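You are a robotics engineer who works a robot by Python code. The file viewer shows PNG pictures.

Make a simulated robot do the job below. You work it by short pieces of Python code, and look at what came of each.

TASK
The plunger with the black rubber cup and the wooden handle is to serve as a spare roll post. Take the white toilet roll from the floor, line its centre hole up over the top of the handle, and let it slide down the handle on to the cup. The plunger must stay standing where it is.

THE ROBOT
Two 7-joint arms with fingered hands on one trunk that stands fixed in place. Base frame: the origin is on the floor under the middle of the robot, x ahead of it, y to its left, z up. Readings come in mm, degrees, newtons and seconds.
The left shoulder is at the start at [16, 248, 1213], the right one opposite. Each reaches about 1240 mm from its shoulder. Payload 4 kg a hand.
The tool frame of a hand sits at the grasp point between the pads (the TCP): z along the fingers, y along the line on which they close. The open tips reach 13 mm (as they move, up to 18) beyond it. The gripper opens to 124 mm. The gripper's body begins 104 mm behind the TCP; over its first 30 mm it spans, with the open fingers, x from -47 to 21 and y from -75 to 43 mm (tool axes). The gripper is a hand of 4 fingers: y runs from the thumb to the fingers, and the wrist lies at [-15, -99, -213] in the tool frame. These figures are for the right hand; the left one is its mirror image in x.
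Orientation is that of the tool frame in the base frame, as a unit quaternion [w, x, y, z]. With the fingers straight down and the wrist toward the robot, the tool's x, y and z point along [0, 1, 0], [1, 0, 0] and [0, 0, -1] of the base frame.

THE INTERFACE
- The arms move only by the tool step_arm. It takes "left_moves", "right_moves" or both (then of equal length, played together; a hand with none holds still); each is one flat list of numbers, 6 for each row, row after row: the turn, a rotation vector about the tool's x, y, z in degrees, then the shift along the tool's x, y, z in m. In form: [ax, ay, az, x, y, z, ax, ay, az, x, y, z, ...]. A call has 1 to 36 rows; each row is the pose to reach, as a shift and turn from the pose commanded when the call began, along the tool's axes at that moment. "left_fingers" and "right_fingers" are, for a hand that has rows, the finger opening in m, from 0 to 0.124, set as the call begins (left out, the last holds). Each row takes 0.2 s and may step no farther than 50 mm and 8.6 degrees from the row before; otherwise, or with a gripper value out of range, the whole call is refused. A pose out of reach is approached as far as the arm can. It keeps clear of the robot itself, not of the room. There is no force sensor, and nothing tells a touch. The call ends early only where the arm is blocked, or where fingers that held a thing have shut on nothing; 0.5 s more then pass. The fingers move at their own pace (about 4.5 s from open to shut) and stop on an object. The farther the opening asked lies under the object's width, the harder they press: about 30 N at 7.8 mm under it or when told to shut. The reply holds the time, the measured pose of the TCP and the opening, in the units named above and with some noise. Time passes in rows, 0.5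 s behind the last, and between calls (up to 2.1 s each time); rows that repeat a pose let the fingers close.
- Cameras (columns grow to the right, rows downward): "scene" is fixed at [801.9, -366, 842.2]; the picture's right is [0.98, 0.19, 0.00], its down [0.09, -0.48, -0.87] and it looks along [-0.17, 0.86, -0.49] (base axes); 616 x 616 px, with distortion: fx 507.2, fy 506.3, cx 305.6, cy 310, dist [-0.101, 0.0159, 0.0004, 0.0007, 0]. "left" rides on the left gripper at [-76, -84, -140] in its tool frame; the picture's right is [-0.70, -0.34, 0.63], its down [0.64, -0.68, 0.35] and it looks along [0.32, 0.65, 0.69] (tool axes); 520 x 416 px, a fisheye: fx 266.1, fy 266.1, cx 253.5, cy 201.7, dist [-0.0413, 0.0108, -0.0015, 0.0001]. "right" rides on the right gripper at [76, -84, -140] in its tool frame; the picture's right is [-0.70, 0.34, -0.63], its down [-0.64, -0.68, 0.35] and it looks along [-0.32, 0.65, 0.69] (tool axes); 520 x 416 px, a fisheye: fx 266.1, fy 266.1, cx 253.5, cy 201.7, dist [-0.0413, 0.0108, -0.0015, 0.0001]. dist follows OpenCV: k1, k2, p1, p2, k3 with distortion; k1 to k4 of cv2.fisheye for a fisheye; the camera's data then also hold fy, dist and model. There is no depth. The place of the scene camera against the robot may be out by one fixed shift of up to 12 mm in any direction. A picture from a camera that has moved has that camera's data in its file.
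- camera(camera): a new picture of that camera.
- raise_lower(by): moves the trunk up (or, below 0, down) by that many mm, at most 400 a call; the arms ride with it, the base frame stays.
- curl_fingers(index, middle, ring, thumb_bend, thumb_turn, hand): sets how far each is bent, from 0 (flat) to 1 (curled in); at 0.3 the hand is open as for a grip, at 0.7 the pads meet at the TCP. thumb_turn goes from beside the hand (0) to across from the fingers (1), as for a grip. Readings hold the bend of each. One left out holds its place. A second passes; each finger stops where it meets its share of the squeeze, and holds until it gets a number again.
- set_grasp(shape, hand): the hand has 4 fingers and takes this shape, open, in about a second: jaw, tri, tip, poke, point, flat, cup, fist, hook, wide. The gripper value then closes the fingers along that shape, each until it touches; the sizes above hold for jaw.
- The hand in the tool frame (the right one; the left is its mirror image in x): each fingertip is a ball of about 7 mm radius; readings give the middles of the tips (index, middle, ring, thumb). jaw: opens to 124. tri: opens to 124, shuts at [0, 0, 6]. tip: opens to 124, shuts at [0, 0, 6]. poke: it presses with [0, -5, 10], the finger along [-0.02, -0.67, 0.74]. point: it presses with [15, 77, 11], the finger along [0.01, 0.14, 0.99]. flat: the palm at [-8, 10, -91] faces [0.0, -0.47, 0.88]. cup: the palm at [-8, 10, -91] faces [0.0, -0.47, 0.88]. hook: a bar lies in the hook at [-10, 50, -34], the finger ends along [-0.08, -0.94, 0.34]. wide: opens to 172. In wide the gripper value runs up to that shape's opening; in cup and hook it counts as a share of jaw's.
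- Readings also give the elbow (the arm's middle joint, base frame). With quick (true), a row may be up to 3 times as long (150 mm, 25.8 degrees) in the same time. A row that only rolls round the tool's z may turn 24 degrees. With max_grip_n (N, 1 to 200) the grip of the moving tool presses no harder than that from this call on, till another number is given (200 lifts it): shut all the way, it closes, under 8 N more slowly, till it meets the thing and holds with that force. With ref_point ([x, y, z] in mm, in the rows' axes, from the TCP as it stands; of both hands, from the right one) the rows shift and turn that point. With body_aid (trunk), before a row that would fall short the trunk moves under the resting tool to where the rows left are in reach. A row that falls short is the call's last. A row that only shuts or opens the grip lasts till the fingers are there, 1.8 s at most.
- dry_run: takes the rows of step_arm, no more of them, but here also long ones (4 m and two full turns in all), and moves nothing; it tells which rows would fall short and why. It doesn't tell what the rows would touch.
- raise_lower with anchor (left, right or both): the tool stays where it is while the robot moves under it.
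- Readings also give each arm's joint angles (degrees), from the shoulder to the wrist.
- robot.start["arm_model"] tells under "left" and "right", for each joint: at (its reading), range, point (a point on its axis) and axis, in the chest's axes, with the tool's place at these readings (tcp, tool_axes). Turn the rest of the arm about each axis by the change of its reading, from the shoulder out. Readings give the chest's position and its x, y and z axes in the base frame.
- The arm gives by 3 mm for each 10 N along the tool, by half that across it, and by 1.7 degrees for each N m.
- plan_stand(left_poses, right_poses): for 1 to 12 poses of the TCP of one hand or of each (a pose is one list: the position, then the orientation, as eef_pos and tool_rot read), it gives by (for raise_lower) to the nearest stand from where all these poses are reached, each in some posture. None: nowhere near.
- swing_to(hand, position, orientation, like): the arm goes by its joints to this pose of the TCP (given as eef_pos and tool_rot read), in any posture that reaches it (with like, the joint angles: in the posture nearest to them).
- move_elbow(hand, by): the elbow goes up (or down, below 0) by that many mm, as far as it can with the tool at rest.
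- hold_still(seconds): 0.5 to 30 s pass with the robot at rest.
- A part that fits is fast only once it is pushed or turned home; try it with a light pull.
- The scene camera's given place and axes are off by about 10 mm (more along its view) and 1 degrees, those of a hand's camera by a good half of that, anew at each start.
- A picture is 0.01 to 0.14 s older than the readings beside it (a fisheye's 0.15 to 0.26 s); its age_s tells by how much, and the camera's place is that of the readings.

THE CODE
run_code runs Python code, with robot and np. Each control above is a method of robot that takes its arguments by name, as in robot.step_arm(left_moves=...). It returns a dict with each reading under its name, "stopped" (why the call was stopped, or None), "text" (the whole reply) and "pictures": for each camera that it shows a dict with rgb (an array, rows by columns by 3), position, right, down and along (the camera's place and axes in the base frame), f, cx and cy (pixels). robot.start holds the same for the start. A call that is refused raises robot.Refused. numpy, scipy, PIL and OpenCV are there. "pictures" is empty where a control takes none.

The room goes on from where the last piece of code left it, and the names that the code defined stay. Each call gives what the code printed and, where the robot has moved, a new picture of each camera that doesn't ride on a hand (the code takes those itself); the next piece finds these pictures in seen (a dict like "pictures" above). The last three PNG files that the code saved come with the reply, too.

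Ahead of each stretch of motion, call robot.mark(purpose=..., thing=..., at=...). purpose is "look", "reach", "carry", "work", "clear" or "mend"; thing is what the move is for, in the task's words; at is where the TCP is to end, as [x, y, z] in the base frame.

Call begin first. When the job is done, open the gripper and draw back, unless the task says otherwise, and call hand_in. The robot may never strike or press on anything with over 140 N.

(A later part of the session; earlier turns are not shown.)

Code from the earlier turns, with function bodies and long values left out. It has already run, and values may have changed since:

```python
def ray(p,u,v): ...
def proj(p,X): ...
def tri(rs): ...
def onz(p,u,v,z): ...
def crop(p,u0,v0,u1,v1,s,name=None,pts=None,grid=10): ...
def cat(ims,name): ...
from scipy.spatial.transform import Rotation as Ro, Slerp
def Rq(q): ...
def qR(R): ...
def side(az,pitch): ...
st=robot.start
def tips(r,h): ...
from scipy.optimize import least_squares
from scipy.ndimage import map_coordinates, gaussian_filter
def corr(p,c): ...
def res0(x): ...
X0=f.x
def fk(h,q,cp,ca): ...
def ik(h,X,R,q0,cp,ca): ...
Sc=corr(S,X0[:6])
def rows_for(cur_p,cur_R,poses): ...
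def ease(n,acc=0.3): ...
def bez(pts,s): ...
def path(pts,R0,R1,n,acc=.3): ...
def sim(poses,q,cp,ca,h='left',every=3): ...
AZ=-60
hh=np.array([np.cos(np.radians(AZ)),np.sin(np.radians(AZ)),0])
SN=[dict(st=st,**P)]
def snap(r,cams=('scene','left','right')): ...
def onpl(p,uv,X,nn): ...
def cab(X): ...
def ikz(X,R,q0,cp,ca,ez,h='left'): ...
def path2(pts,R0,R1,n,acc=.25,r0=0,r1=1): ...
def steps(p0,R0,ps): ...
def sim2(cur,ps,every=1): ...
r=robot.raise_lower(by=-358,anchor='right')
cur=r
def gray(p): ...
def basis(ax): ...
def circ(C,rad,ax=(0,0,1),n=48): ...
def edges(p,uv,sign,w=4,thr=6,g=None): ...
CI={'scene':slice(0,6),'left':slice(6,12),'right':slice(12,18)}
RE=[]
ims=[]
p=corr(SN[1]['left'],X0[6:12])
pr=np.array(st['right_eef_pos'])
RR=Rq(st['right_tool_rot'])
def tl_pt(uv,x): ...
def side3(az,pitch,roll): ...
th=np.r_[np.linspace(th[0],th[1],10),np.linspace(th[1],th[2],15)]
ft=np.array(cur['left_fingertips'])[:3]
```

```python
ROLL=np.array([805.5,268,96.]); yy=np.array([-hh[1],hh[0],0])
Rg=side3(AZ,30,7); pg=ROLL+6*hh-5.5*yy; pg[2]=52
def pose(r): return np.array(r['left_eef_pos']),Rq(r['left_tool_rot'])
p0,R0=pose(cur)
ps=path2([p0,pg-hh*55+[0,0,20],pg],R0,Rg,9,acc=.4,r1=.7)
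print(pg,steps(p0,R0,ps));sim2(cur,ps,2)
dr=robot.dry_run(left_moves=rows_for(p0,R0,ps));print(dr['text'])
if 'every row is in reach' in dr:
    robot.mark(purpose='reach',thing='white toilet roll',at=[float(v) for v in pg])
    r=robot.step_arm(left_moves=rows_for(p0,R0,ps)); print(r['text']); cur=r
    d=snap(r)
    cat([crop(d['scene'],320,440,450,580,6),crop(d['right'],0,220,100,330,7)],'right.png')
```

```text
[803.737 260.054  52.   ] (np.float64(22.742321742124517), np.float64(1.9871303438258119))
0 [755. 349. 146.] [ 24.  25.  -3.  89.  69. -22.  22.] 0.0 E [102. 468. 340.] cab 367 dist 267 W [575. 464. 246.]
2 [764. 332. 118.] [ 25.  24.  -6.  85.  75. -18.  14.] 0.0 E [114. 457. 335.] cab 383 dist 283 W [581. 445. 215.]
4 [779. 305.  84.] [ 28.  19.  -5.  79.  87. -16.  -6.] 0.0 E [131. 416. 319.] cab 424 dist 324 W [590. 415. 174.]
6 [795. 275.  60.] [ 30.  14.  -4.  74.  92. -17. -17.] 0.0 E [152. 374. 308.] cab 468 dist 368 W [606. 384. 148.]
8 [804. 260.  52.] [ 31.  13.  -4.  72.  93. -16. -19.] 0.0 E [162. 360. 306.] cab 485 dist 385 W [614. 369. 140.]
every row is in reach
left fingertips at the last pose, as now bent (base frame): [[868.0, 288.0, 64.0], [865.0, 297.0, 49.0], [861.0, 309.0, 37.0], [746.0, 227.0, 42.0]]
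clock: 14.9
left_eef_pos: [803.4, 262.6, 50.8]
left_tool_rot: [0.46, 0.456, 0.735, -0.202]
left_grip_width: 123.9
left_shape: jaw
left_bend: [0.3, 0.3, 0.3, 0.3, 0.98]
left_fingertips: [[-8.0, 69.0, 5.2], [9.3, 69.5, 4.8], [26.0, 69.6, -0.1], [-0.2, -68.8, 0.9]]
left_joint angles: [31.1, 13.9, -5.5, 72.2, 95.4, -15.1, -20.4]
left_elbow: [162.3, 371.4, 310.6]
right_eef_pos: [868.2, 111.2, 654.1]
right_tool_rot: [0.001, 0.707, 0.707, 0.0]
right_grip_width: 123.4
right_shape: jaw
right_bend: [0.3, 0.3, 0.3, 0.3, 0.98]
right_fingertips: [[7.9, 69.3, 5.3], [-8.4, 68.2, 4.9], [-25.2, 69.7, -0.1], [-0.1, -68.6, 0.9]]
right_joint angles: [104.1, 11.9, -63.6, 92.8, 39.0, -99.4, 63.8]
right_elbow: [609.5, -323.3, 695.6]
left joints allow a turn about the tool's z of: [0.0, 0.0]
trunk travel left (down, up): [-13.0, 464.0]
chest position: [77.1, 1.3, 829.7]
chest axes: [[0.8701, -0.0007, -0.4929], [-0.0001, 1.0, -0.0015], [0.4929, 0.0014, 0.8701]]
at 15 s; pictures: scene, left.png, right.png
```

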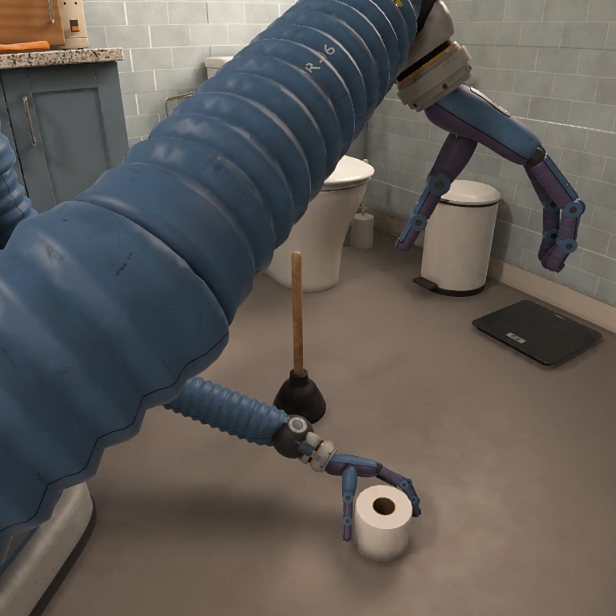

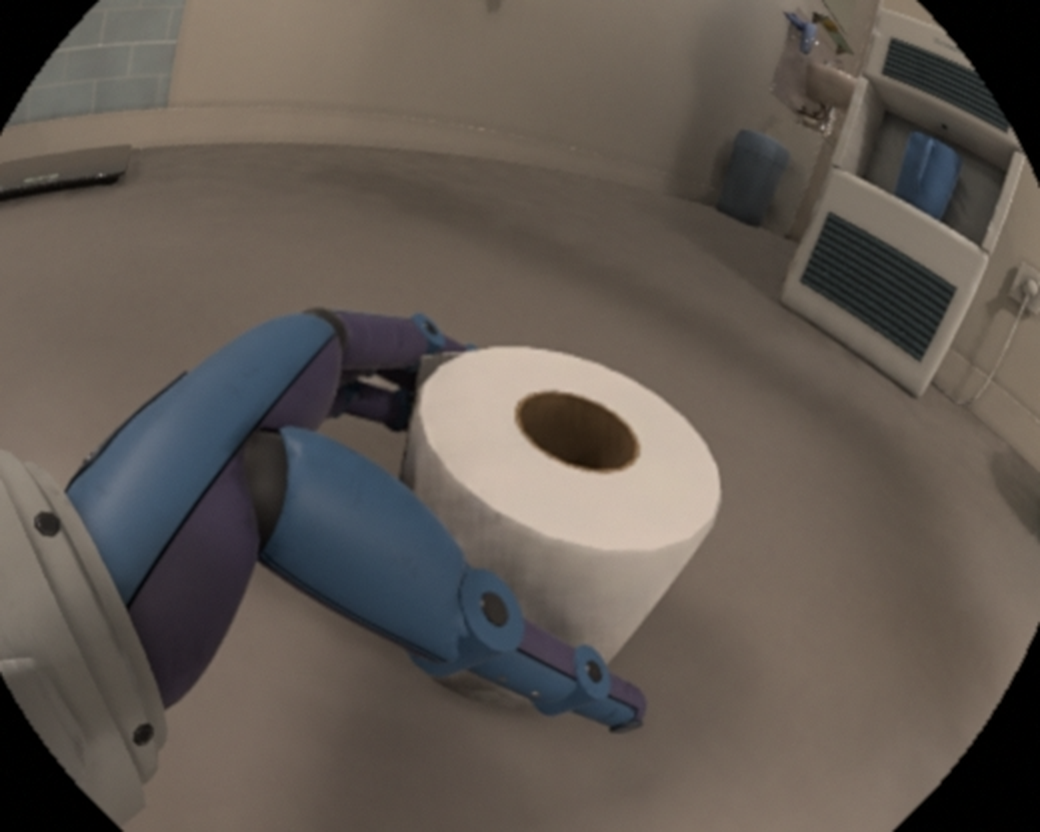

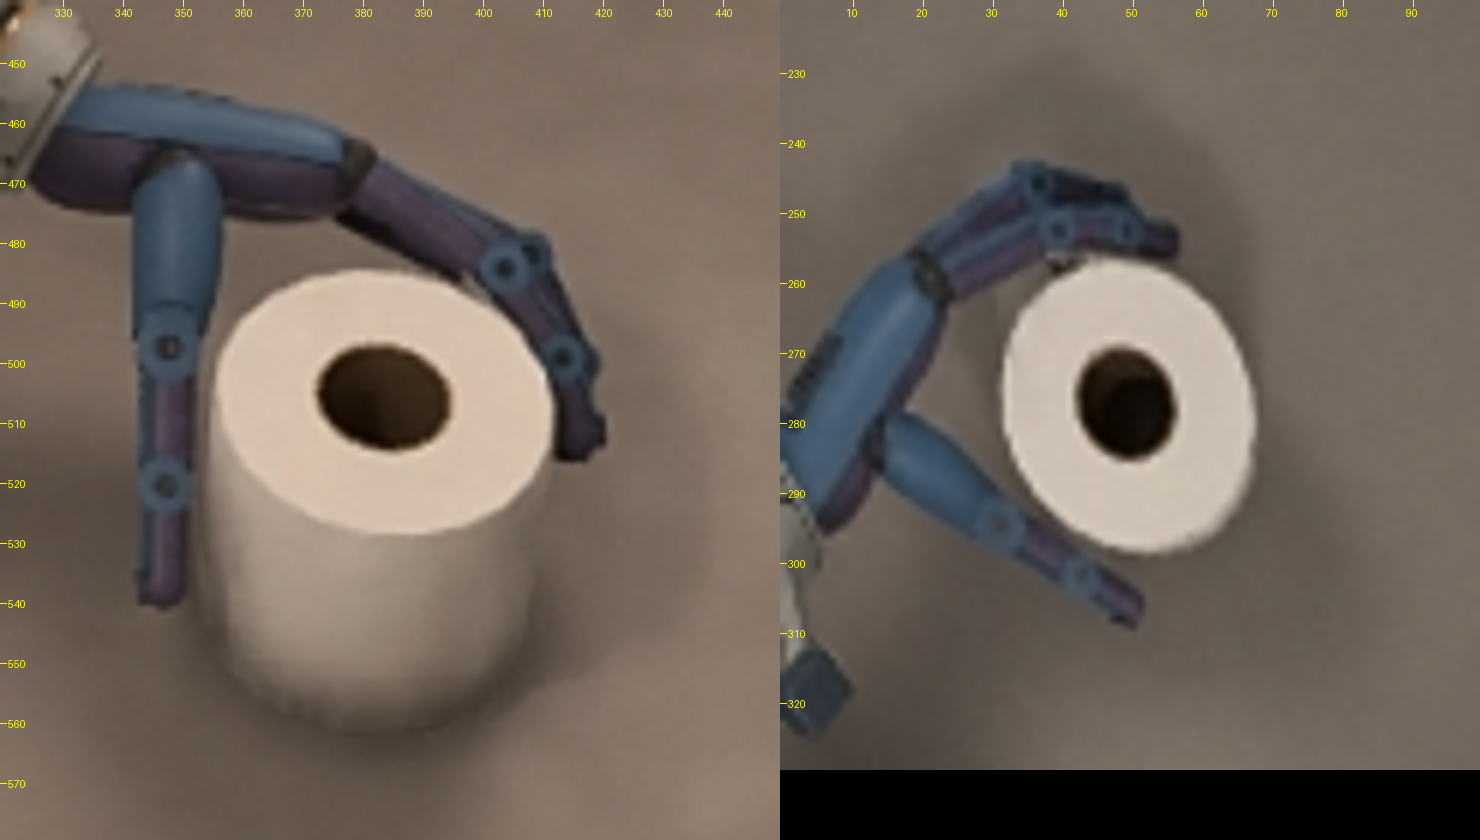

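```python
robot.mark(purpose='reach',thing='white toilet roll',at=[float(v) for v in pg])
r=robot.step_arm(left_moves=[0.]*6,left_fingers=0.0,max_grip_n=12); print(r['text']); cur=r
d=snap(r)
cat([crop(d['scene'],320,440,450,580,6),crop(d['right'],0,220,100,330,7)],'right.png')
```

```text
clock: 16.8
left_eef_pos: [802.9, 262.9, 50.4]
left_tool_rot: [0.459, 0.455, 0.735, -0.203]
left_grip_width: 101.1
left_shape: jaw
left_bend: [0.35, 0.39, 0.39, 0.39, 0.99]
left_fingertips: [[-8.9, 61.1, 5.8], [8.9, 55.8, 5.7], [26.0, 56.1, 0.2], [0.2, -49.3, 5.1]]
left_joint angles: [31.1, 14.0, -5.6, 72.3, 95.2, -15.0, -20.1]
left_elbow: [162.3, 371.4, 310.6]
right_eef_pos: [868.2, 111.1, 653.9]
right_tool_rot: [0.001, 0.707, 0.707, 0.0]
right_grip_width: 123.4
right_shape: jaw
right_bend: [0.3, 0.3, 0.3, 0.3, 0.98]
right_fingertips: [[7.9, 69.3, 5.3], [-8.4, 68.2, 4.9], [-25.2, 69.7, -0.1], [-0.1, -68.6, 0.9]]
right_joint angles: [104.1, 11.9, -63.6, 92.8, 39.0, -99.4, 63.8]
right_elbow: [610.1, -325.6, 692.4]
left joints allow a turn about the tool's z of: [0.0, 0.0]
trunk travel left (down, up): [-13.0, 464.0]
chest position: [77.2, 1.3, 829.6]
chest axes: [[0.8701, -0.0008, -0.4929], [0.0, 1.0, -0.0016], [0.4929, 0.0014, 0.8701]]
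at 17 s; pictures: scene, left.png, right.png
```

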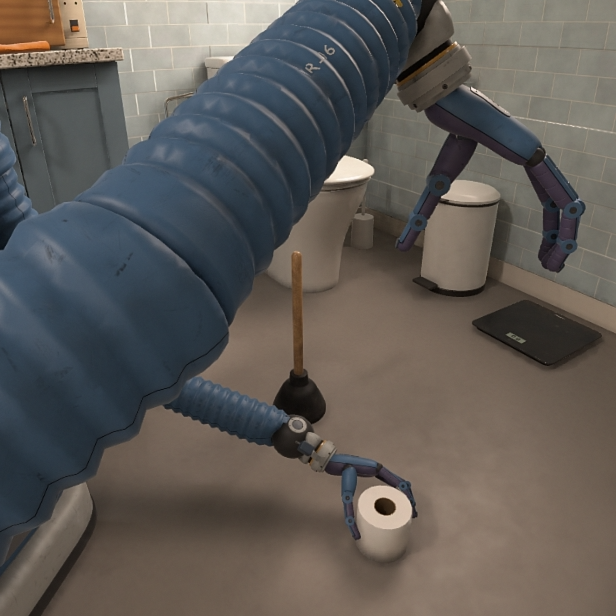

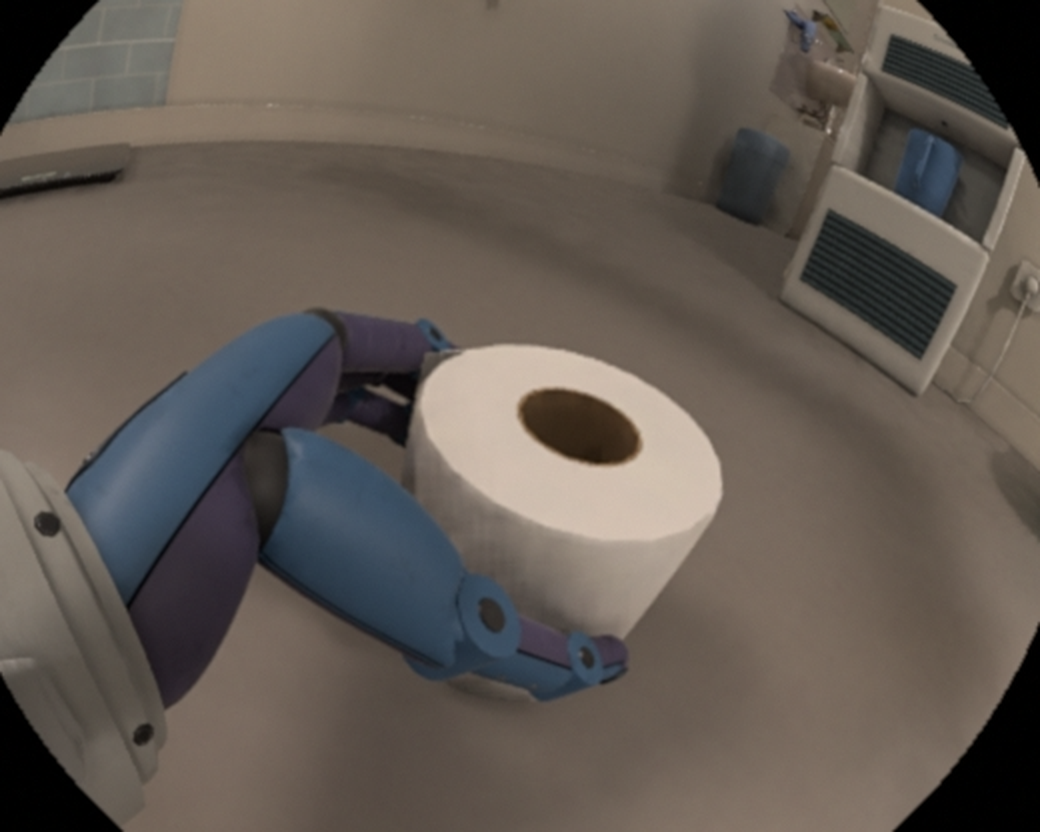

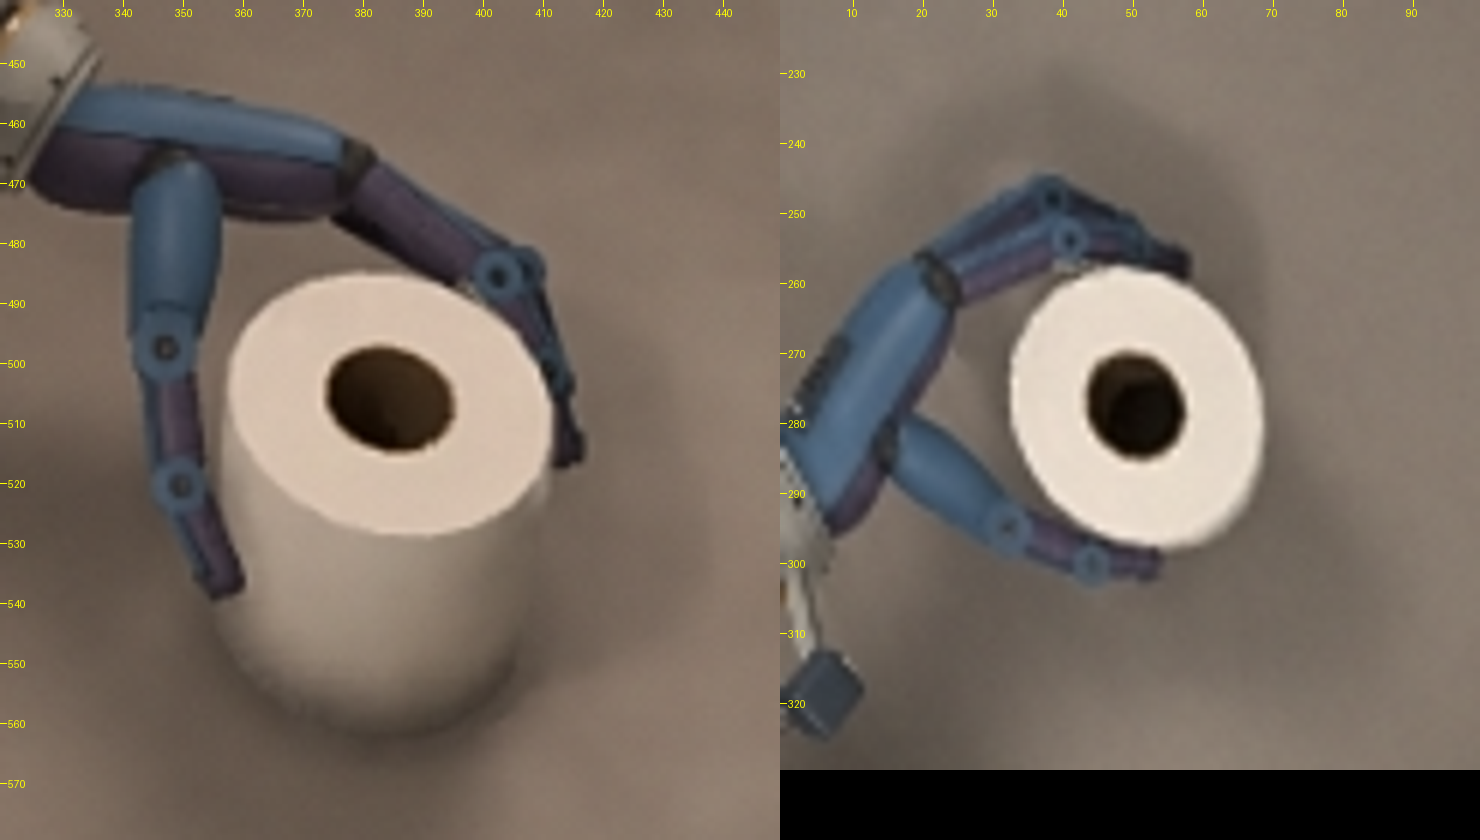

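```python
def chest(f):
    # f=1 lowered, 0 start
    c=np.array(st['chest position'])*(1-f)+np.array(SN[3]['st']['chest position'])*f; t=np.radians(1.9+27.6*f)
    return c,[[np.cos(t),0,-np.sin(t)],[0,1,0],[np.sin(t),0,np.cos(t)]]
H=np.array([570,610,420.])
for up in [0,130,200]:
    qr=np.array(cur['right_joint angles']);ql=np.array(cur['left_joint angles'])
    pR,RRr,_=fk('right',qr,*chest(1));pL,RL,_=fk('left',ql,*chest(1))
    for u in np.linspace(0,up,8):
        c=chest(1-u/358);qr,_=ik('right',pR,RRr,qr,*c);ql,e=ik('left',pL+[0,0,u],RL,ql,*c)
    pts=fk('right',qr,*c)[2]
    seg=np.linspace(pts[4],pts[5],30);o=Sc['position']
    cl=[]
    for X in [H+[-50,0,125],H+[0,0,125],H+[-50,0,25]]:
        dd=(X-o)/np.linalg.norm(X-o);cl.append(round(np.linalg.norm(np.cross(seg-o,dd),axis=1).min()))
    print('UP',up,'view clearance to forearm axis',cl,ql.round())
    fake={'left_joint angles':ql,'chest position':c[0],'chest axes':c[1],'left_eef_pos':pg+[0,0,up],'left_tool_rot':qR(Rg),'left_elbow':fk('left',ql,*c)[2][3]}
    for az in [-30,-10]:
        print(' az',az);a0=pg+[0,0,up];Rp=side3(az,30,7)
        ps=path2([a0,[790,280,520],[680,440,520],[570,610,510]],Rg,Rp,20)+path2([[570,610,510],[570,610,190]],Rp,Rp,10)
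        sim2(fake,ps,5)
```

```text
UP 0 view clearance to forearm axis [30, 40, 44] [ 31.  14.  -6.  72.  95. -15. -20.]
 az -30
0 [804. 260.  59.] [ 31.  15.  -7.  74.  93. -14. -17.] 0.0 E [161. 378. 313.] cab 471 dist 371 W [612. 370. 147.]
5 [791. 279. 238.] [ 26.   2.  12. 101.  41. -34.  24.] 0.0 E [118. 271. 294.] cab 517 dist 417 W [589. 368. 326.]
10 [737. 358. 438.] [ 29.  -4.  23. 125.  25. -57.  41.] 0.0 E [138. 230. 295.] cab 560 dist 460 W [522. 406. 525.]
15 [624. 528. 512.] [ 25.   5.  42. 133.  35. -65.  45.] 0.0 E [ 99. 317. 299.] cab 471 dist 371 W [403. 538. 599.]
20 [570. 610. 498.] [ 21.   8.  51. 130.  44. -63.  42.] 0.0 E [ 56. 348. 307.] cab 418 dist 318 W [349. 610. 585.]
25 [570. 610. 311.] [ 15.   1.  47. 115.  53. -44.  23.] 0.0 E [  6. 285. 306.] cab 427 dist 327 W [349. 610. 398.]
29 [570. 610. 190.] [ 14.   1.  43. 101.  66. -34.   6.] 0.0 E [ -4. 284. 308.] cab 422 dist 322 W [349. 610. 277.]
 az -10
0 [804. 260.  59.] [ 31.  15.  -7.  74.  93. -14. -16.] 0.0 E [160. 378. 313.] cab 471 dist 371 W [612. 370. 147.]
5 [791. 279. 238.] [ 26.  -4.  15. 102.  36. -34.  24.] 0.0 E [120. 224. 294.] cab 551 dist 451 W [583. 353. 326.]
10 [737. 358. 438.] [ 32. -17.  27. 127.  11. -54.  39.] 0.0 E [163. 112. 314.] cab 661 dist 561 W [516. 362. 525.]
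15 [624. 528. 512.] [ 33. -11.  43. 138.  11. -65.  46.] 0.0 E [174. 172. 303.] cab 627 dist 527 W [411. 469. 599.]
20 [570. 610. 498.] [ 31.  -6.  52. 136.  18. -63.  46.] 0.0 E [144. 217. 296.] cab 574 dist 474 W [362. 534. 585.]
25 [570. 610. 311.] [ 21. -12.  50. 120.  26. -38.  37.] 0.0 E [ 64. 169. 301.] cab 551 dist 451 W [362. 534. 397.]
29 [570. 610. 190.] [ 17.  -9.  45. 106.  33. -23.  32.] 0.0 E [ 27. 190. 303.] cab 509 dist 409 W [362. 534. 277.]
UP 130 view clearance to forearm axis [79, 87, 97] [ 26.  11.  -3.  65.  99. -18. -28.]
 az -30
0 [803. 260. 188.] [ 25.  12.  -4.  66.  98. -17. -26.] 0.0 E [167. 352. 457.] cab 494 dist 394 W [612. 371. 276.]
5 [786. 285. 339.] [ 19.   4.  10.  92.  47. -29.  19.] 0.0 E [111. 287. 441.] cab 500 dist 400 W [584. 374. 426.]
10 [719. 385. 480.] [ 16.  -2.  24. 114.  32. -45.  33.] 0.0 E [ 78. 248. 439.] cab 506 dist 406 W [503. 434. 567.]
15 [616. 540. 513.] [  9.   3.  37. 119.  39. -47.  37.] 0.0 E [ 14. 300. 445.] cab 423 dist 323 W [395. 551. 600.]
20 [570. 610. 498.] [  5.   7.  42. 117.  46. -44.  34.] 0.0 E [-23. 334. 456.] cab 373 dist 273 W [349. 610. 585.]
25 [570. 610. 311.] [  2.   9.  34.  96.  67. -23.  12.] 0.0 E [-49. 348. 465.] cab 344 dist 244 W [349. 610. 398.]
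29 [570. 610. 190.] [  8.   5.  37.  79.  93. -25. -25.] 0.0 E [  6. 319. 449.] cab 404 dist 304 W [349. 610. 277.]
 az -10
0 [803. 260. 188.] [ 25.  12.  -4.  66.  98. -17. -26.] 0.0 E [167. 352. 457.] cab 494 dist 394 W [612. 370. 276.]
5 [786. 285. 339.] [ 19.  -2.  14.  93.  41. -29.  19.] 0.0 E [112. 240. 440.] cab 535 dist 435 W [578. 359. 426.]
10 [719. 385. 480.] [ 19. -15.  30. 116.  19. -43.  32.] 0.0 E [109. 130. 453.] cab 610 dist 510 W [498. 390. 567.]
15 [616. 540. 513.] [ 18. -14.  44. 123.  17. -45.  39.] 0.0 E [ 95. 143. 449.] cab 591 dist 491 W [403. 481. 599.]
20 [570. 610. 498.] [ 16. -11.  49. 122.  20. -44.  40.] 0.0 E [ 73. 176. 444.] cab 552 dist 452 W [362. 534. 585.]
25 [570. 610. 311.] [  9.  -8.  43. 101.  31. -20.  34.] 0.0 E [ 15. 204. 444.] cab 491 dist 391 W [362. 534. 397.]
29 [570. 610. 190.] [ 7.  1. 33. 84. 38. -3. 35.] 0.0 E [ -6. 275. 446.] cab 427 dist 327 W [362. 534. 277.]
UP 200 view clearance to forearm axis [106, 113, 127] [ 23.   9.  -1.  61. 101. -20. -32.]
 az -30
0 [803. 260. 258.] [ 22.  10.  -2.  62. 100. -19. -30.] 0.0 E [172. 338. 538.] cab 508 dist 408 W [612. 371. 345.]
5 [782. 292. 392.] [ 15.   5.   9.  87.  51. -26.  16.] 0.0 E [107. 303. 522.] cab 486 dist 386 W [580. 381. 479.]
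10 [707. 403. 496.] [  9.   1.  23. 106.  38. -37.  29.] 0.0 E [ 50. 270. 518.] cab 469 dist 369 W [491. 451. 583.]
15 [612. 546. 513.] [  2.   4.  34. 110.  43. -37.  32.] 0.0 E [-15. 309. 526.] cab 395 dist 295 W [391. 557. 600.]
20 [570. 610. 498.] [ -2.   8.  38. 108.  50. -34.  30.] 0.0 E [-49. 343. 537.] cab 348 dist 248 W [349. 610. 585.]
25 [570. 610. 311.] [ -1.  11.  30.  84.  87. -18. -10.] 0.0 E [-38. 362. 539.] cab 342 dist 242 W [349. 610. 398.]
29 [570. 610. 190.] [ 11.   4.  42.  63. 104. -30. -45.] 0.0 E [ 59. 314. 521.] cab 445 dist 345 W [349. 610. 277.]
 az -10
0 [803. 260. 258.] [ 22.  10.  -2.  62. 100. -19. -30.] 0.0 E [172. 338. 538.] cab 508 dist 408 W [612. 370. 345.]
5 [782. 292. 392.] [ 15.  -0.  13.  88.  45. -26.  16.] 0.0 E [107. 255. 519.] cab 521 dist 421 W [574. 366. 479.]
10 [707. 403. 496.] [ 13. -13.  30. 108.  25. -36.  28.] 0.0 E [ 82. 152. 526.] cab 576 dist 476 W [486. 407. 582.]
15 [612. 546. 513.] [ 12. -14.  44. 114.  21. -36.  34.] 0.0 E [ 68. 145. 527.] cab 571 dist 471 W [399. 487. 599.]
20 [570. 610. 498.] [ 10. -11.  48. 113.  24. -34.  36.] 0.0 E [ 52. 172. 522.] cab 540 dist 440 W [362. 534. 585.]
25 [570. 610. 311.] [  4.  -3.  38.  89.  36. -10.  32.] 0.0 E [ -0. 243. 520.] cab 453 dist 353 W [362. 534. 397.]
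29 [570. 610. 190.] [ 4.  7. 24. 68. 40. 10. 39.] 0.0 E [  5. 331. 527.] cab 394 dist 294 W [362. 534. 277.]
at 17 s; pictures: none, as the robot has not moved
```

```python
robot.mark(purpose='carry',thing='white toilet roll',at=[803.,262.,181.])
r=robot.raise_lower(by=130,anchor='right'); print(r['text']); cur=r
d=snap(r)
cat([crop(d['scene'],320,390,460,540,6),crop(d['right'],0,220,100,330,7)],'right.png')
```

```text
clock: 18.9
left_eef_pos: [811.7, 262.6, 150.5]
left_tool_rot: [0.462, 0.457, 0.733, -0.202]
left_grip_width: 75.8
left_shape: jaw
left_bend: [0.41, 0.48, 0.46, 0.46, 0.99]
left_fingertips: [[-7.6, 52.2, 4.7], [8.4, 40.6, 5.3], [25.7, 46.4, 0.0], [-0.2, -45.3, 5.1]]
left_joint angles: [26.0, 6.0, 5.7, 65.5, 89.4, -23.4, -26.5]
left_elbow: [174.5, 305.4, 411.8]
right_eef_pos: [869.4, 112.6, 652.6]
right_tool_rot: [0.002, 0.707, 0.707, 0.0]
right_grip_width: 123.4
right_shape: jaw
right_bend: [0.3, 0.3, 0.3, 0.3, 0.98]
right_fingertips: [[7.9, 69.3, 5.3], [-8.4, 68.2, 4.9], [-25.2, 69.7, -0.1], [-0.1, -68.6, 0.9]]
right_joint angles: [90.4, 12.8, -70.0, 88.1, 35.9, -89.4, 65.3]
right_elbow: [569.1, -329.9, 769.0]
trunk travel left (down, up): [-104.0, 374.0]
chest position: [46.1, 1.5, 932.1]
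chest axes: [[0.942, -0.0004, -0.3355], [-0.0001, 1.0, -0.0015], [0.3355, 0.0014, 0.942]]
stopped: the held thing left the tool; the commanded pose is now the measured one
at 21 s; pictures: scene, left.png, right.png
```

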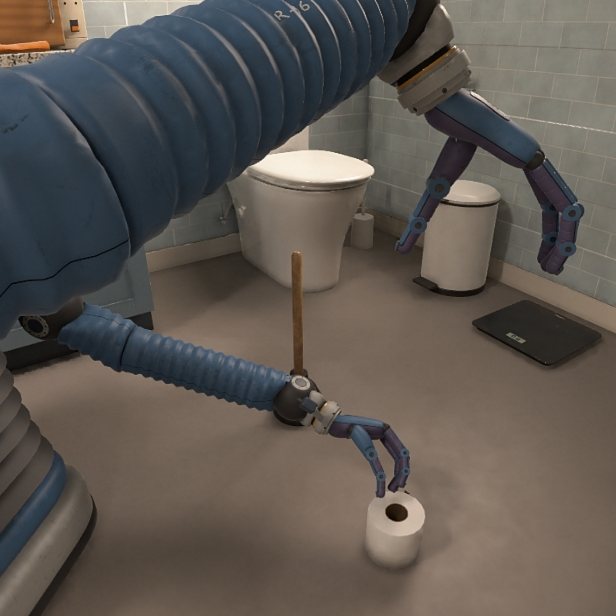

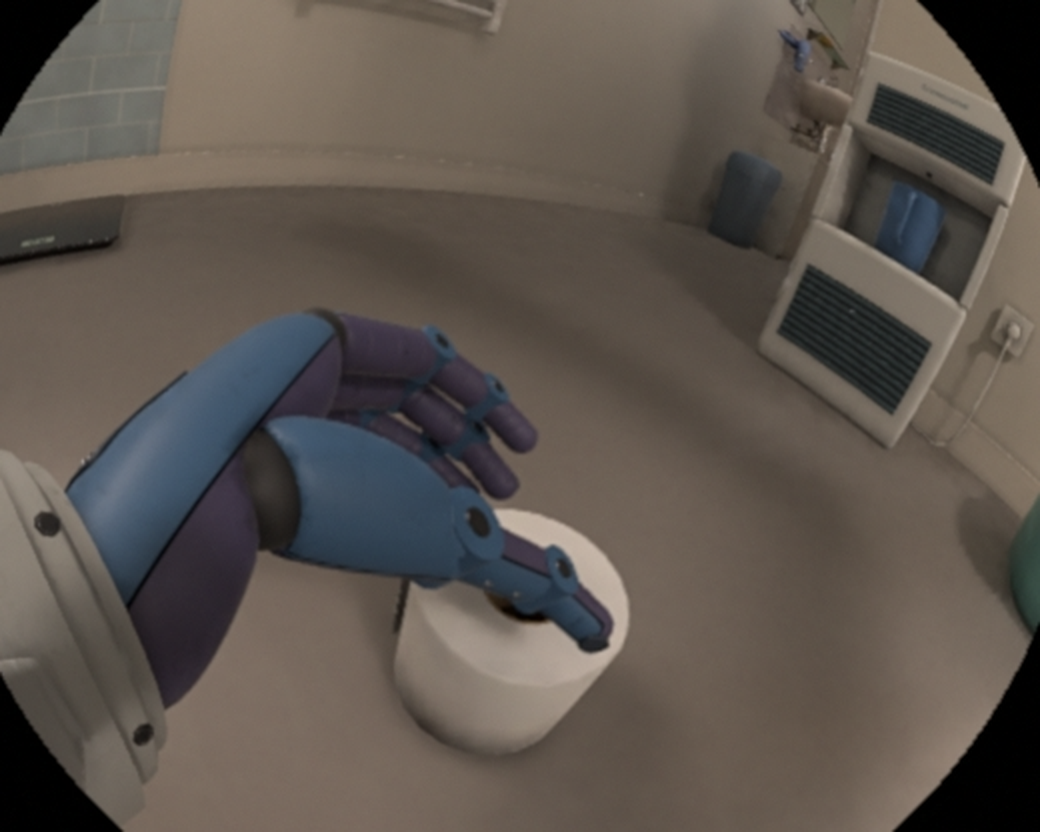

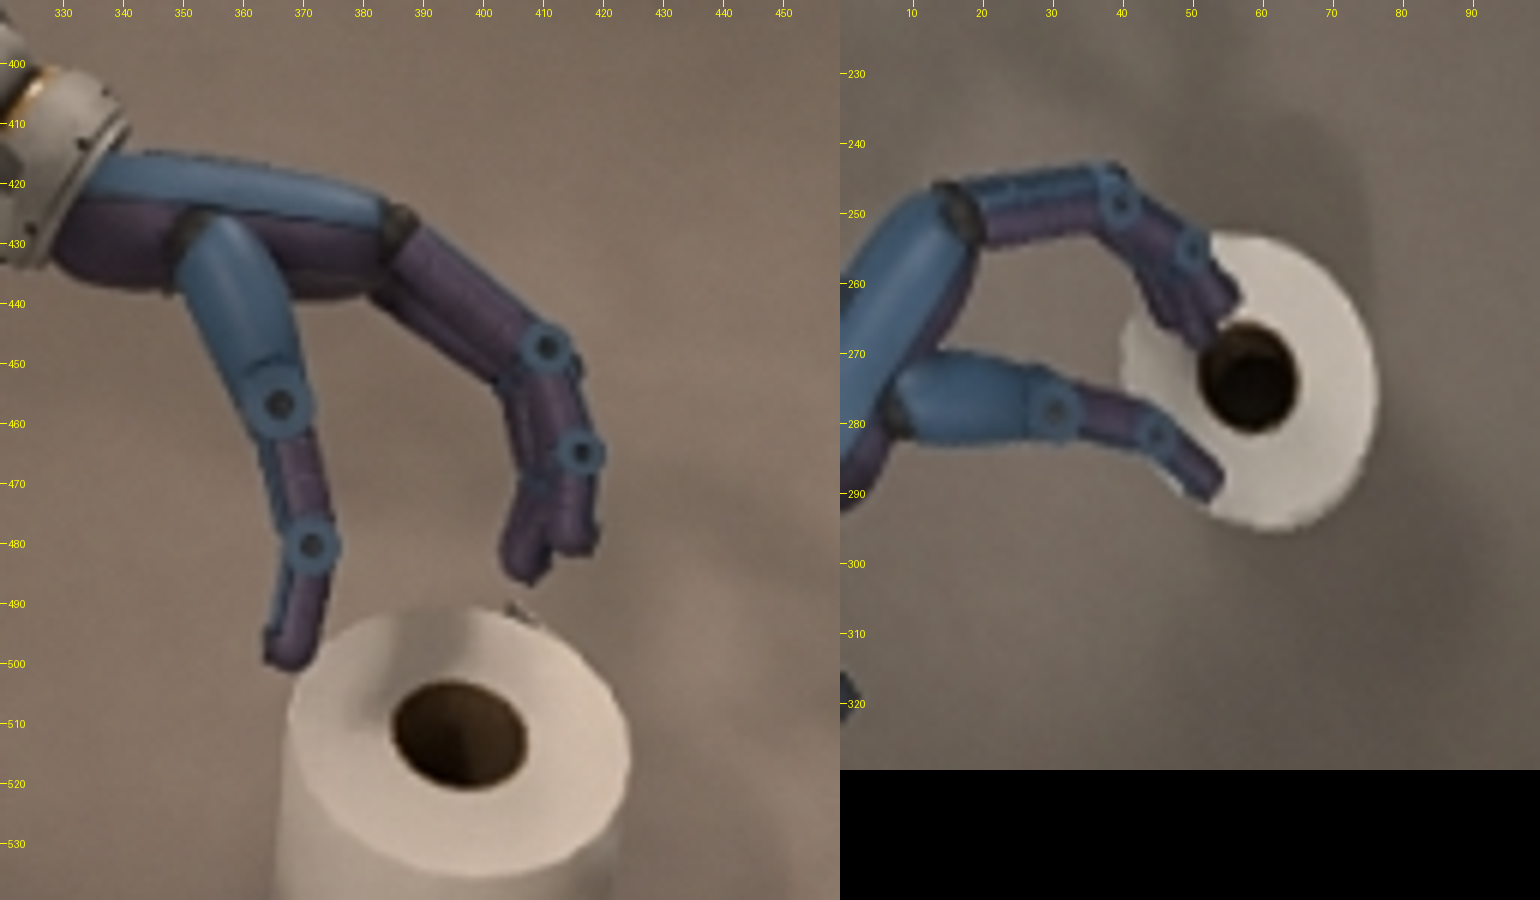

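```python
def rays(p,uv): return np.array([ray(p,*a)[1] for a in uv])
def circ_res(p,uv,C,rad,ax):
    q=proj(p,circ(C,rad,ax,n=180)); dd=uv[:,None]-q[None]; i=(dd**2).sum(2).argmin(1)
    tg=np.roll(q,-1,0)-np.roll(q,1,0); tg/=np.linalg.norm(tg,axis=1)[:,None]
    e=uv-q[i]; return e[:,0]*tg[i,1]-e[:,1]*tg[i,0]
def rim(p,C,ax=(0,0,1),w=4):
    return edges(p,proj(p,circ(C,20,ax,n=32)),1,w),edges(p,proj(p,circ(C,50,ax,n=48)),-1,w,thr=4)
def fit_roll(d,C,ax=(0,0,1),cams=('scene','left','right'),free=False,X=None,rad=(20,50),name=None):
    X=X0 if X is None else X
    x=np.r_[C,ax[0]/ax[2],ax[1]/ax[2],rad]; ps={c:corr(d[c],X[CI[c]]) for c in cams}
    for w in (6,2.5):
        E={c:rim(ps[c],x[:3],[x[3],x[4],1],w) for c in cams}
        def e(x):
            o=[(x[5:]-rad)*(.01 if free else 100)]
            for c in cams:
                for j in (0,1):
                    if len(E[c][j]): o.append(circ_res(ps[c],E[c][j],x[:3],x[5+j],[x[3],x[4],1]))
            return np.concatenate(o)
        f=least_squares(e,x,loss='soft_l1',f_scale=.4,x_scale=[1,1,1,.01,.01,1,1]);x=f.x
    return x,np.median(abs(f.fun)),E
for k,C in [(3,[805.5,268,96]),(4,[806,264,96]),(5,[808,261,98]),(6,[829,252,96])]:
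    for cams,fr in [(('scene','left','right'),True),(('left',),False)]:
        x,m,E=fit_roll(SN[k],C,cams=cams,free=fr);print(k,cams,x,m.round(2))
        if k==5:
            ax=np.array([x[3],x[4],1]);ax/=np.linalg.norm(ax)
            for t_ in tips(SN[5]['st'],'left'):
                v=t_-x[:3];hgt=v@ax;v-=hgt*ax;print('   depth',round(hgt,1),'rad',round(np.linalg.norm(v),1),'az',round(np.degrees(np.arctan2(v[1],v[0]))))
print('flap',onz(Sc,403.5,490,96)-onz(Sc,396,512,96))
crop(SN[4]['left'],150,150,330,360,5,'a.png');crop(SN[5]['left'],150,150,330,360,5,'b.png')
```

```text
3 ('scene', 'left', 'right') [806.771 266.841  94.748  -0.003  -0.007  19.788  50.16 ] 0.21
3 ('left',) [806.593 267.556  95.432  -0.001  -0.01   20.     50.   ] 0.18
4 ('scene', 'left', 'right') [806.994 261.652  94.728   0.017  -0.012  19.912  49.533] 0.35
4 ('left',) [811.201 260.655  92.01   -0.     -0.006  20.001  50.   ] 0.22
5 ('scene', 'left', 'right') [808.612 261.119  94.911   0.016   0.009  19.687  49.232] 0.19
   depth -31.4 rad 56.9 az 25
   depth -47.4 rad 53.6 az 35
   depth -59.3 rad 58.1 az 48
   depth -54.0 rad 51.7 az -150
5 ('left',) [812.213 260.869  92.8     0.01    0.015  20.     50.   ] 0.21
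   depth -29.5 rad 53.6 az 27
   depth -45.4 rad 50.8 az 38
   depth -57.2 rad 55.9 az 51
   depth -51.8 rad 54.9 az -152
6 ('scene', 'left', 'right') [830.134 251.923  93.952   0.001  -0.006  19.863  50.38 ] 0.33
6 ('left',) [828.295 252.806  96.494   0.008  -0.019  20.     50.   ] 0.32
flap [10.54  53.638  0.   ]
at 21 s; pictures: a.png, b.png
```

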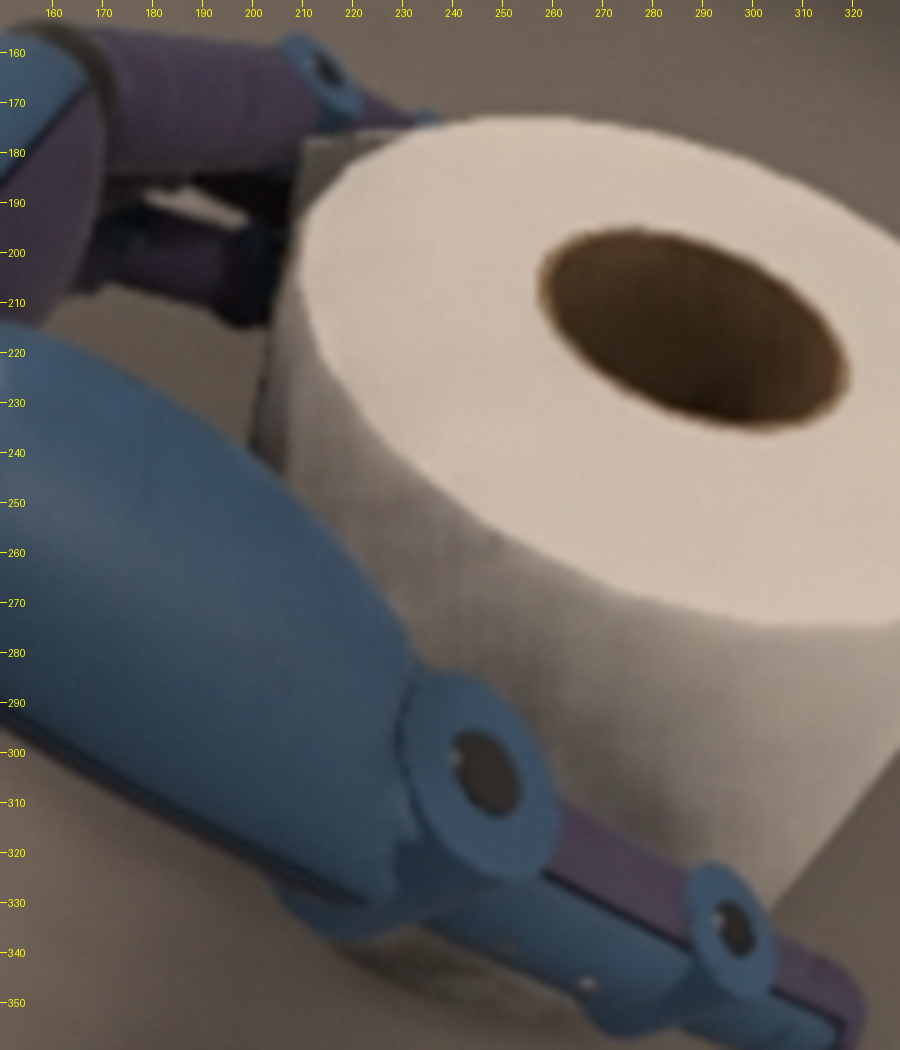

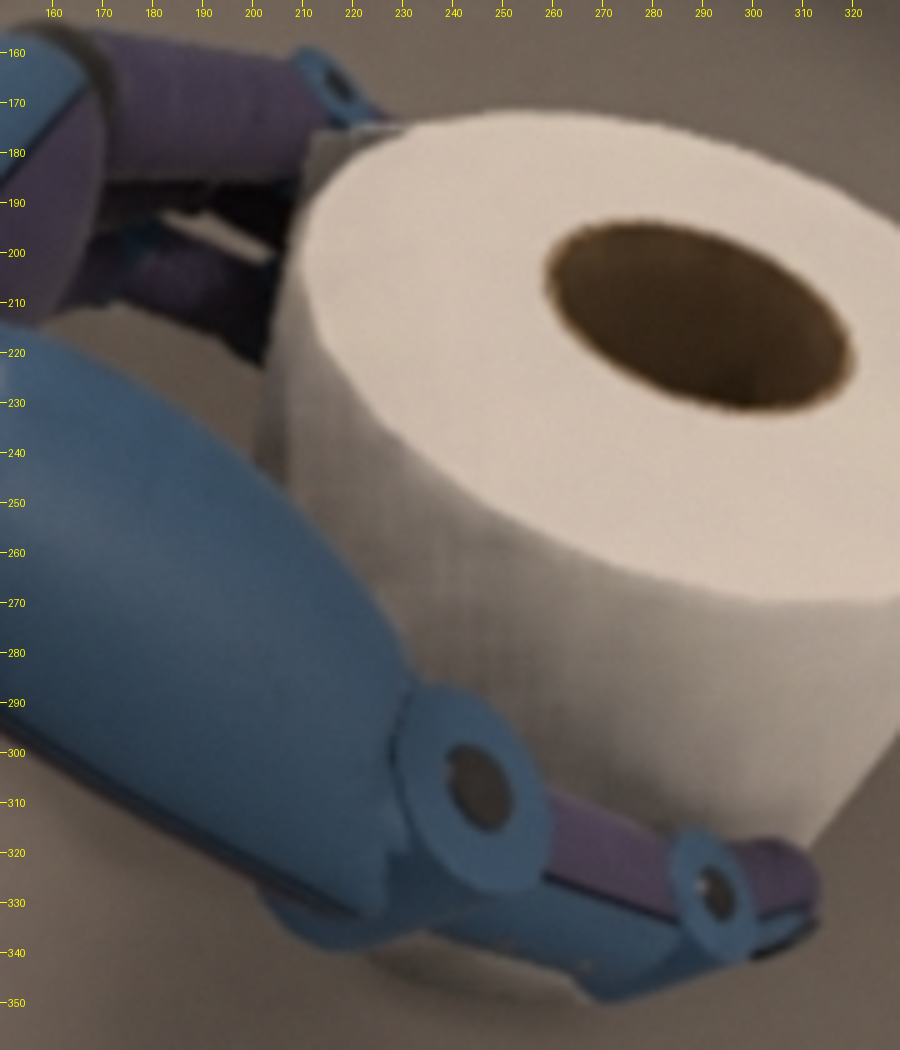

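```python
robot.mark(purpose='mend',thing='white toilet roll',at=[808.,262.,60.])
r=robot.set_grasp(shape='wide',hand='left'); print(r['left_grip_width'],r['left_bend'],r['left_fingertips'],r['left_eef_pos'])
if r['left_grip_width']>150:
    r=robot.raise_lower(by=-90,anchor='right')
print(r['text']); cur=r
d=snap(r)
cat([crop(d['scene'],320,440,450,580,6),crop(d['right'],0,210,100,330,7)],'right.png')
```

```text
168.8 [0.2, 0.22, 0.2, 0.43, 0.96] [[-8.1, 88.9, -9.3], [9.0, 88.2, -9.4], [26.6, 88.6, -12.8], [-1.4, -85.6, -11.9]] [809.1, 261.4, 151.1]
clock: 24.3
left_eef_pos: [810.3, 260.6, 61.5]
left_tool_rot: [0.461, 0.459, 0.732, -0.202]
left_grip_width: 171.7
left_shape: wide
left_bend: [0.17, 0.19, 0.17, 0.43, 0.96]
left_fingertips: [[-7.9, 93.1, -11.4], [9.0, 92.5, -12.8], [25.4, 93.0, -17.1], [-1.4, -89.9, -15.5]]
left_joint angles: [31.6, 5.0, 7.5, 73.1, 81.2, -25.0, -18.6]
left_elbow: [163.6, 299.9, 297.7]
right_eef_pos: [867.1, 111.3, 653.1]
right_tool_rot: [0.001, 0.707, 0.707, 0.0]
right_grip_width: 123.4
right_shape: jaw
right_bend: [0.3, 0.3, 0.3, 0.3, 0.98]
right_fingertips: [[7.9, 69.3, 5.3], [-8.4, 68.2, 4.9], [-25.2, 69.7, -0.1], [-0.1, -68.6, 0.9]]
right_joint angles: [104.0, 11.9, -63.8, 92.7, 38.8, -99.2, 63.9]
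right_elbow: [607.4, -323.5, 696.5]
trunk travel left (down, up): [-14.0, 464.0]
chest position: [78.0, 1.9, 830.7]
chest axes: [[0.8705, -0.0006, -0.4921], [0.0, 1.0, -0.0012], [0.4921, 0.001, 0.8705]]
at 24 s; pictures: scene, left.png, right.png
```

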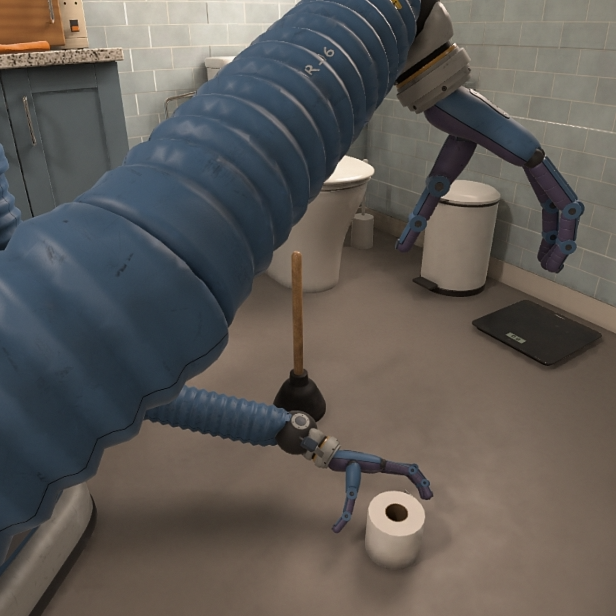

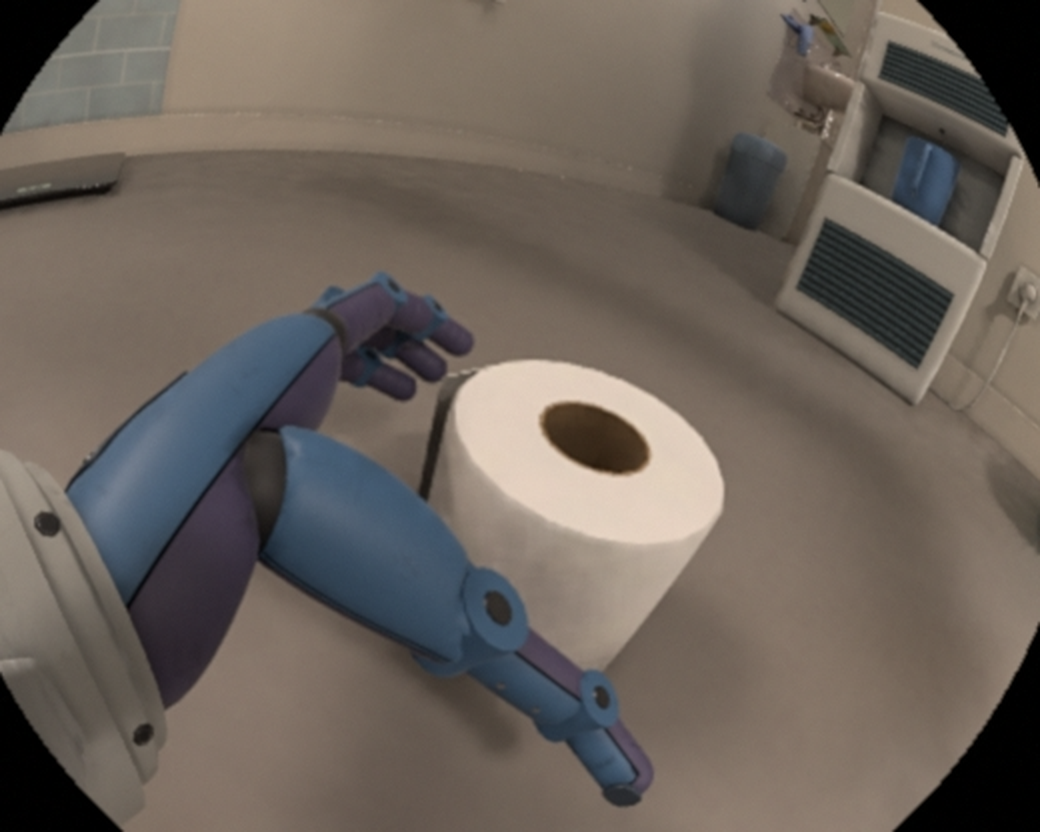

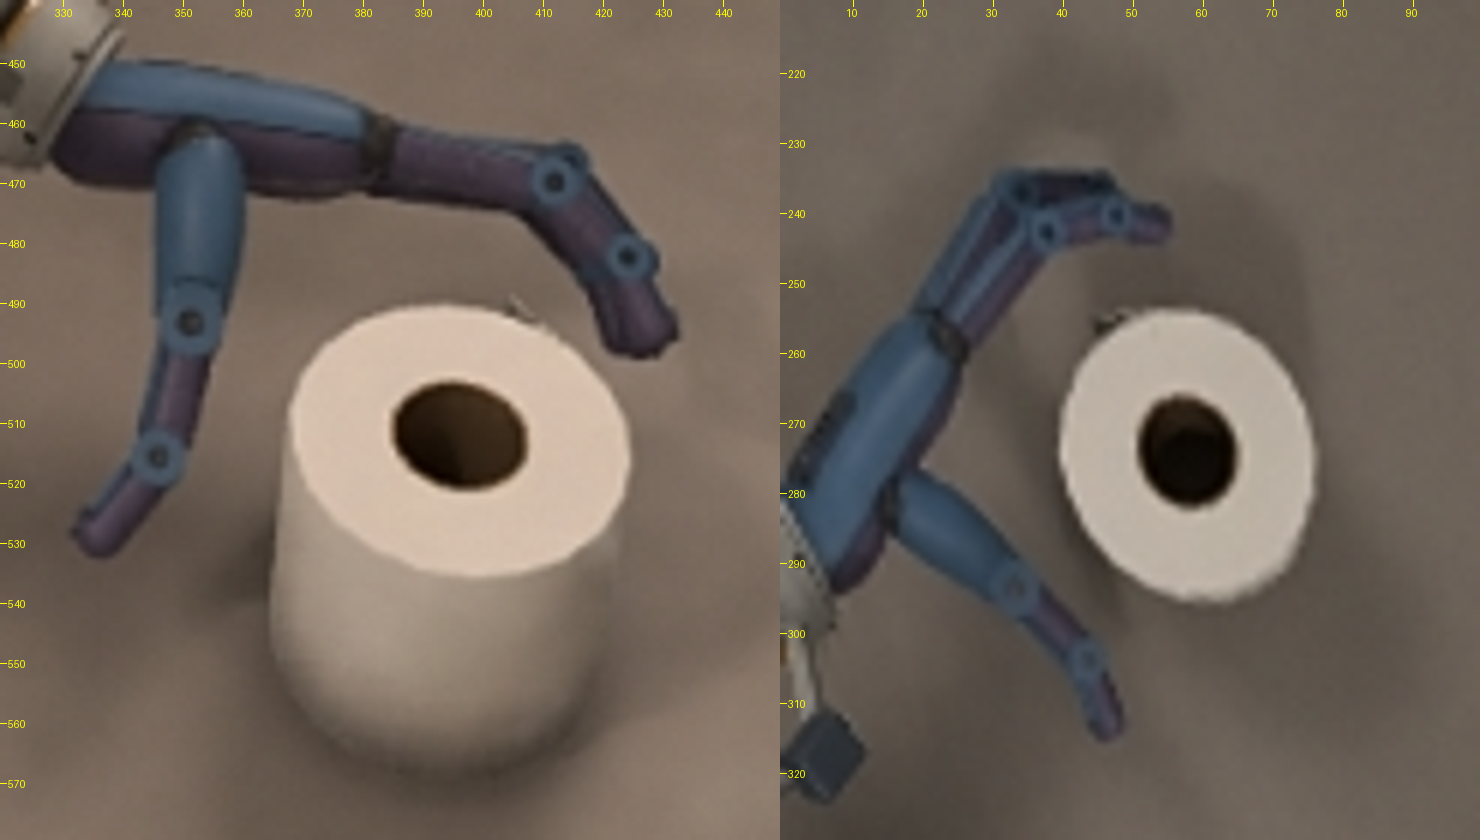

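```python
for cams,fr in [(('scene','left','right'),True),(('left',),False)]:
    x,m,E=fit_roll(SN[7],[829,252,95],cams=cams,free=fr);print(cams,x,m.round(2))
# joint positions in the tool frame from scene+left pictures
def tool_pt(k,uvs,uvl):
    d=SN[k];X,e=tri([ray(Sc,*uvs),ray(corr(d['left'],X0[6:12]),*uvl)]);p,R=pose(d['st']);return (R.T@(X-p)).round(1),e
print('open  thumb pip',tool_pt(4,(347.6,497.3),(247,303.5)),'dip',tool_pt(4,(347,520.3),(296.5,335)),'idx pip',tool_pt(4,(403.6,484),(214.5,163.5)))
print('grip1 thumb pip',tool_pt(5,(347.2,497.4),(245.3,307)),'dip',tool_pt(5,(349.7,520.5),(292.3,328)),'idx pip',tool_pt(5,(402.3,485.7),(217,166.5)))
print('after thumb pip',tool_pt(6,(366,457),(238.5,260.5)),'dip',tool_pt(6,(371.3,480.3),(281.5,284)),'idx pip',tool_pt(6,(410.6,447.3),(220.5,170)))
links={'tprox':([0,-25,-106],[0,-41,-63],12),'tmid':([0,-41,-63],[0,-57.6,-25],8),'tdist':([0,-57.6,-25],[0,-69,1],7),
'iprox':([-10,33,-95],[-9,64,-48.5],9),'imid':([-9,64,-48.5],[-8,71,-18.5],8),'idist':([-8,71,-18.5],[-8,69,5],7),
'rprox':([30,33,-99],[28,72,-56],9),'rmid':([28,72,-56],[26,77,-22],8),'rdist':([26,77,-22],[26,69.6,0],7)}
for pitch,roll,c in [(30,7,(2.5,2.5)),(15,4,(-17,3)),(15,4,(-15,2)),(13,3,(-17,2))]:
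    R=side3(0,pitch,roll);fl=np.array(c)+56*np.array([np.sin(np.radians(-46)),np.cos(np.radians(-46))]);o={}
    for k,(a_,b_,r_) in links.items():
        T=(np.linspace(a_,b_,30)@R.T)[:,:2];o[k]=(round(np.linalg.norm(T-c,axis=1).min()-50-r_),round(np.linalg.norm(T-fl,axis=1).min()-r_))
    print(pitch,roll,c,o)
```

```text
('scene', 'left', 'right') [830.326 251.883  94.281   0.002  -0.006  20.01   50.071] 0.23
('left',) [829.915 252.337  94.637   0.004  -0.006  20.     50.   ] 0.21
open  thumb pip (array([-14.8, -43.6, -58.2]), [0.6, 0.6]) dip (array([-10. , -58.8, -20.7]), [0.8, 0.8]) idx pip (array([-18.8,  64.3, -44.6]), [0.0, 0.0])
grip1 thumb pip (array([-13.4, -44.1, -58.1]), [0.2, 0.2]) dip (array([ -8.4, -53.6, -18.6]), [0.8, 0.8]) idx pip (array([-19.1,  61.3, -42.8]), [0.4, 0.4])
after thumb pip (array([-14.4, -22.4, -55.3]), [0.6, 0.6]) dip (array([-10. , -28. , -15.5]), [1.1, 1.1]) idx pip (array([-18.1,  57.6, -43.1]), [1.0, 1.0])
30 7 (2.5, 2.5) {'tprox': (12, 75), 'tmid': (8, 80), 'tdist': (9, 94), 'iprox': (10, 5), 'imid': (9, 10), 'idist': (9, 30), 'rprox': (35, 29), 'rmid': (25, 26), 'rdist': (14, 29)}
15 4 (-17, 3) {'tprox': (1, 68), 'tmid': (1, 76), 'tdist': (4, 98), 'iprox': (5, 0), 'imid': (6, 16), 'idist': (10, 43), 'rprox': (22, 16), 'rmid': (18, 23), 'rdist': (12, 40)}
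15 4 (-15, 2) {'tprox': (2, 68), 'tmid': (1, 75), 'tdist': (4, 97), 'iprox': (7, 2), 'imid': (8, 16), 'idist': (11, 42), 'rprox': (24, 18), 'rmid': (19, 24), 'rdist': (13, 39)}
13 3 (-17, 2) {'tprox': (0, 67), 'tmid': (0, 75), 'tdist': (3, 97), 'iprox': (7, 2), 'imid': (8, 17), 'idist': (11, 43), 'rprox': (23, 17), 'rmid': (19, 24), 'rdist': (13, 41)}
at 24 s; pictures: none, as the robot has not moved
```

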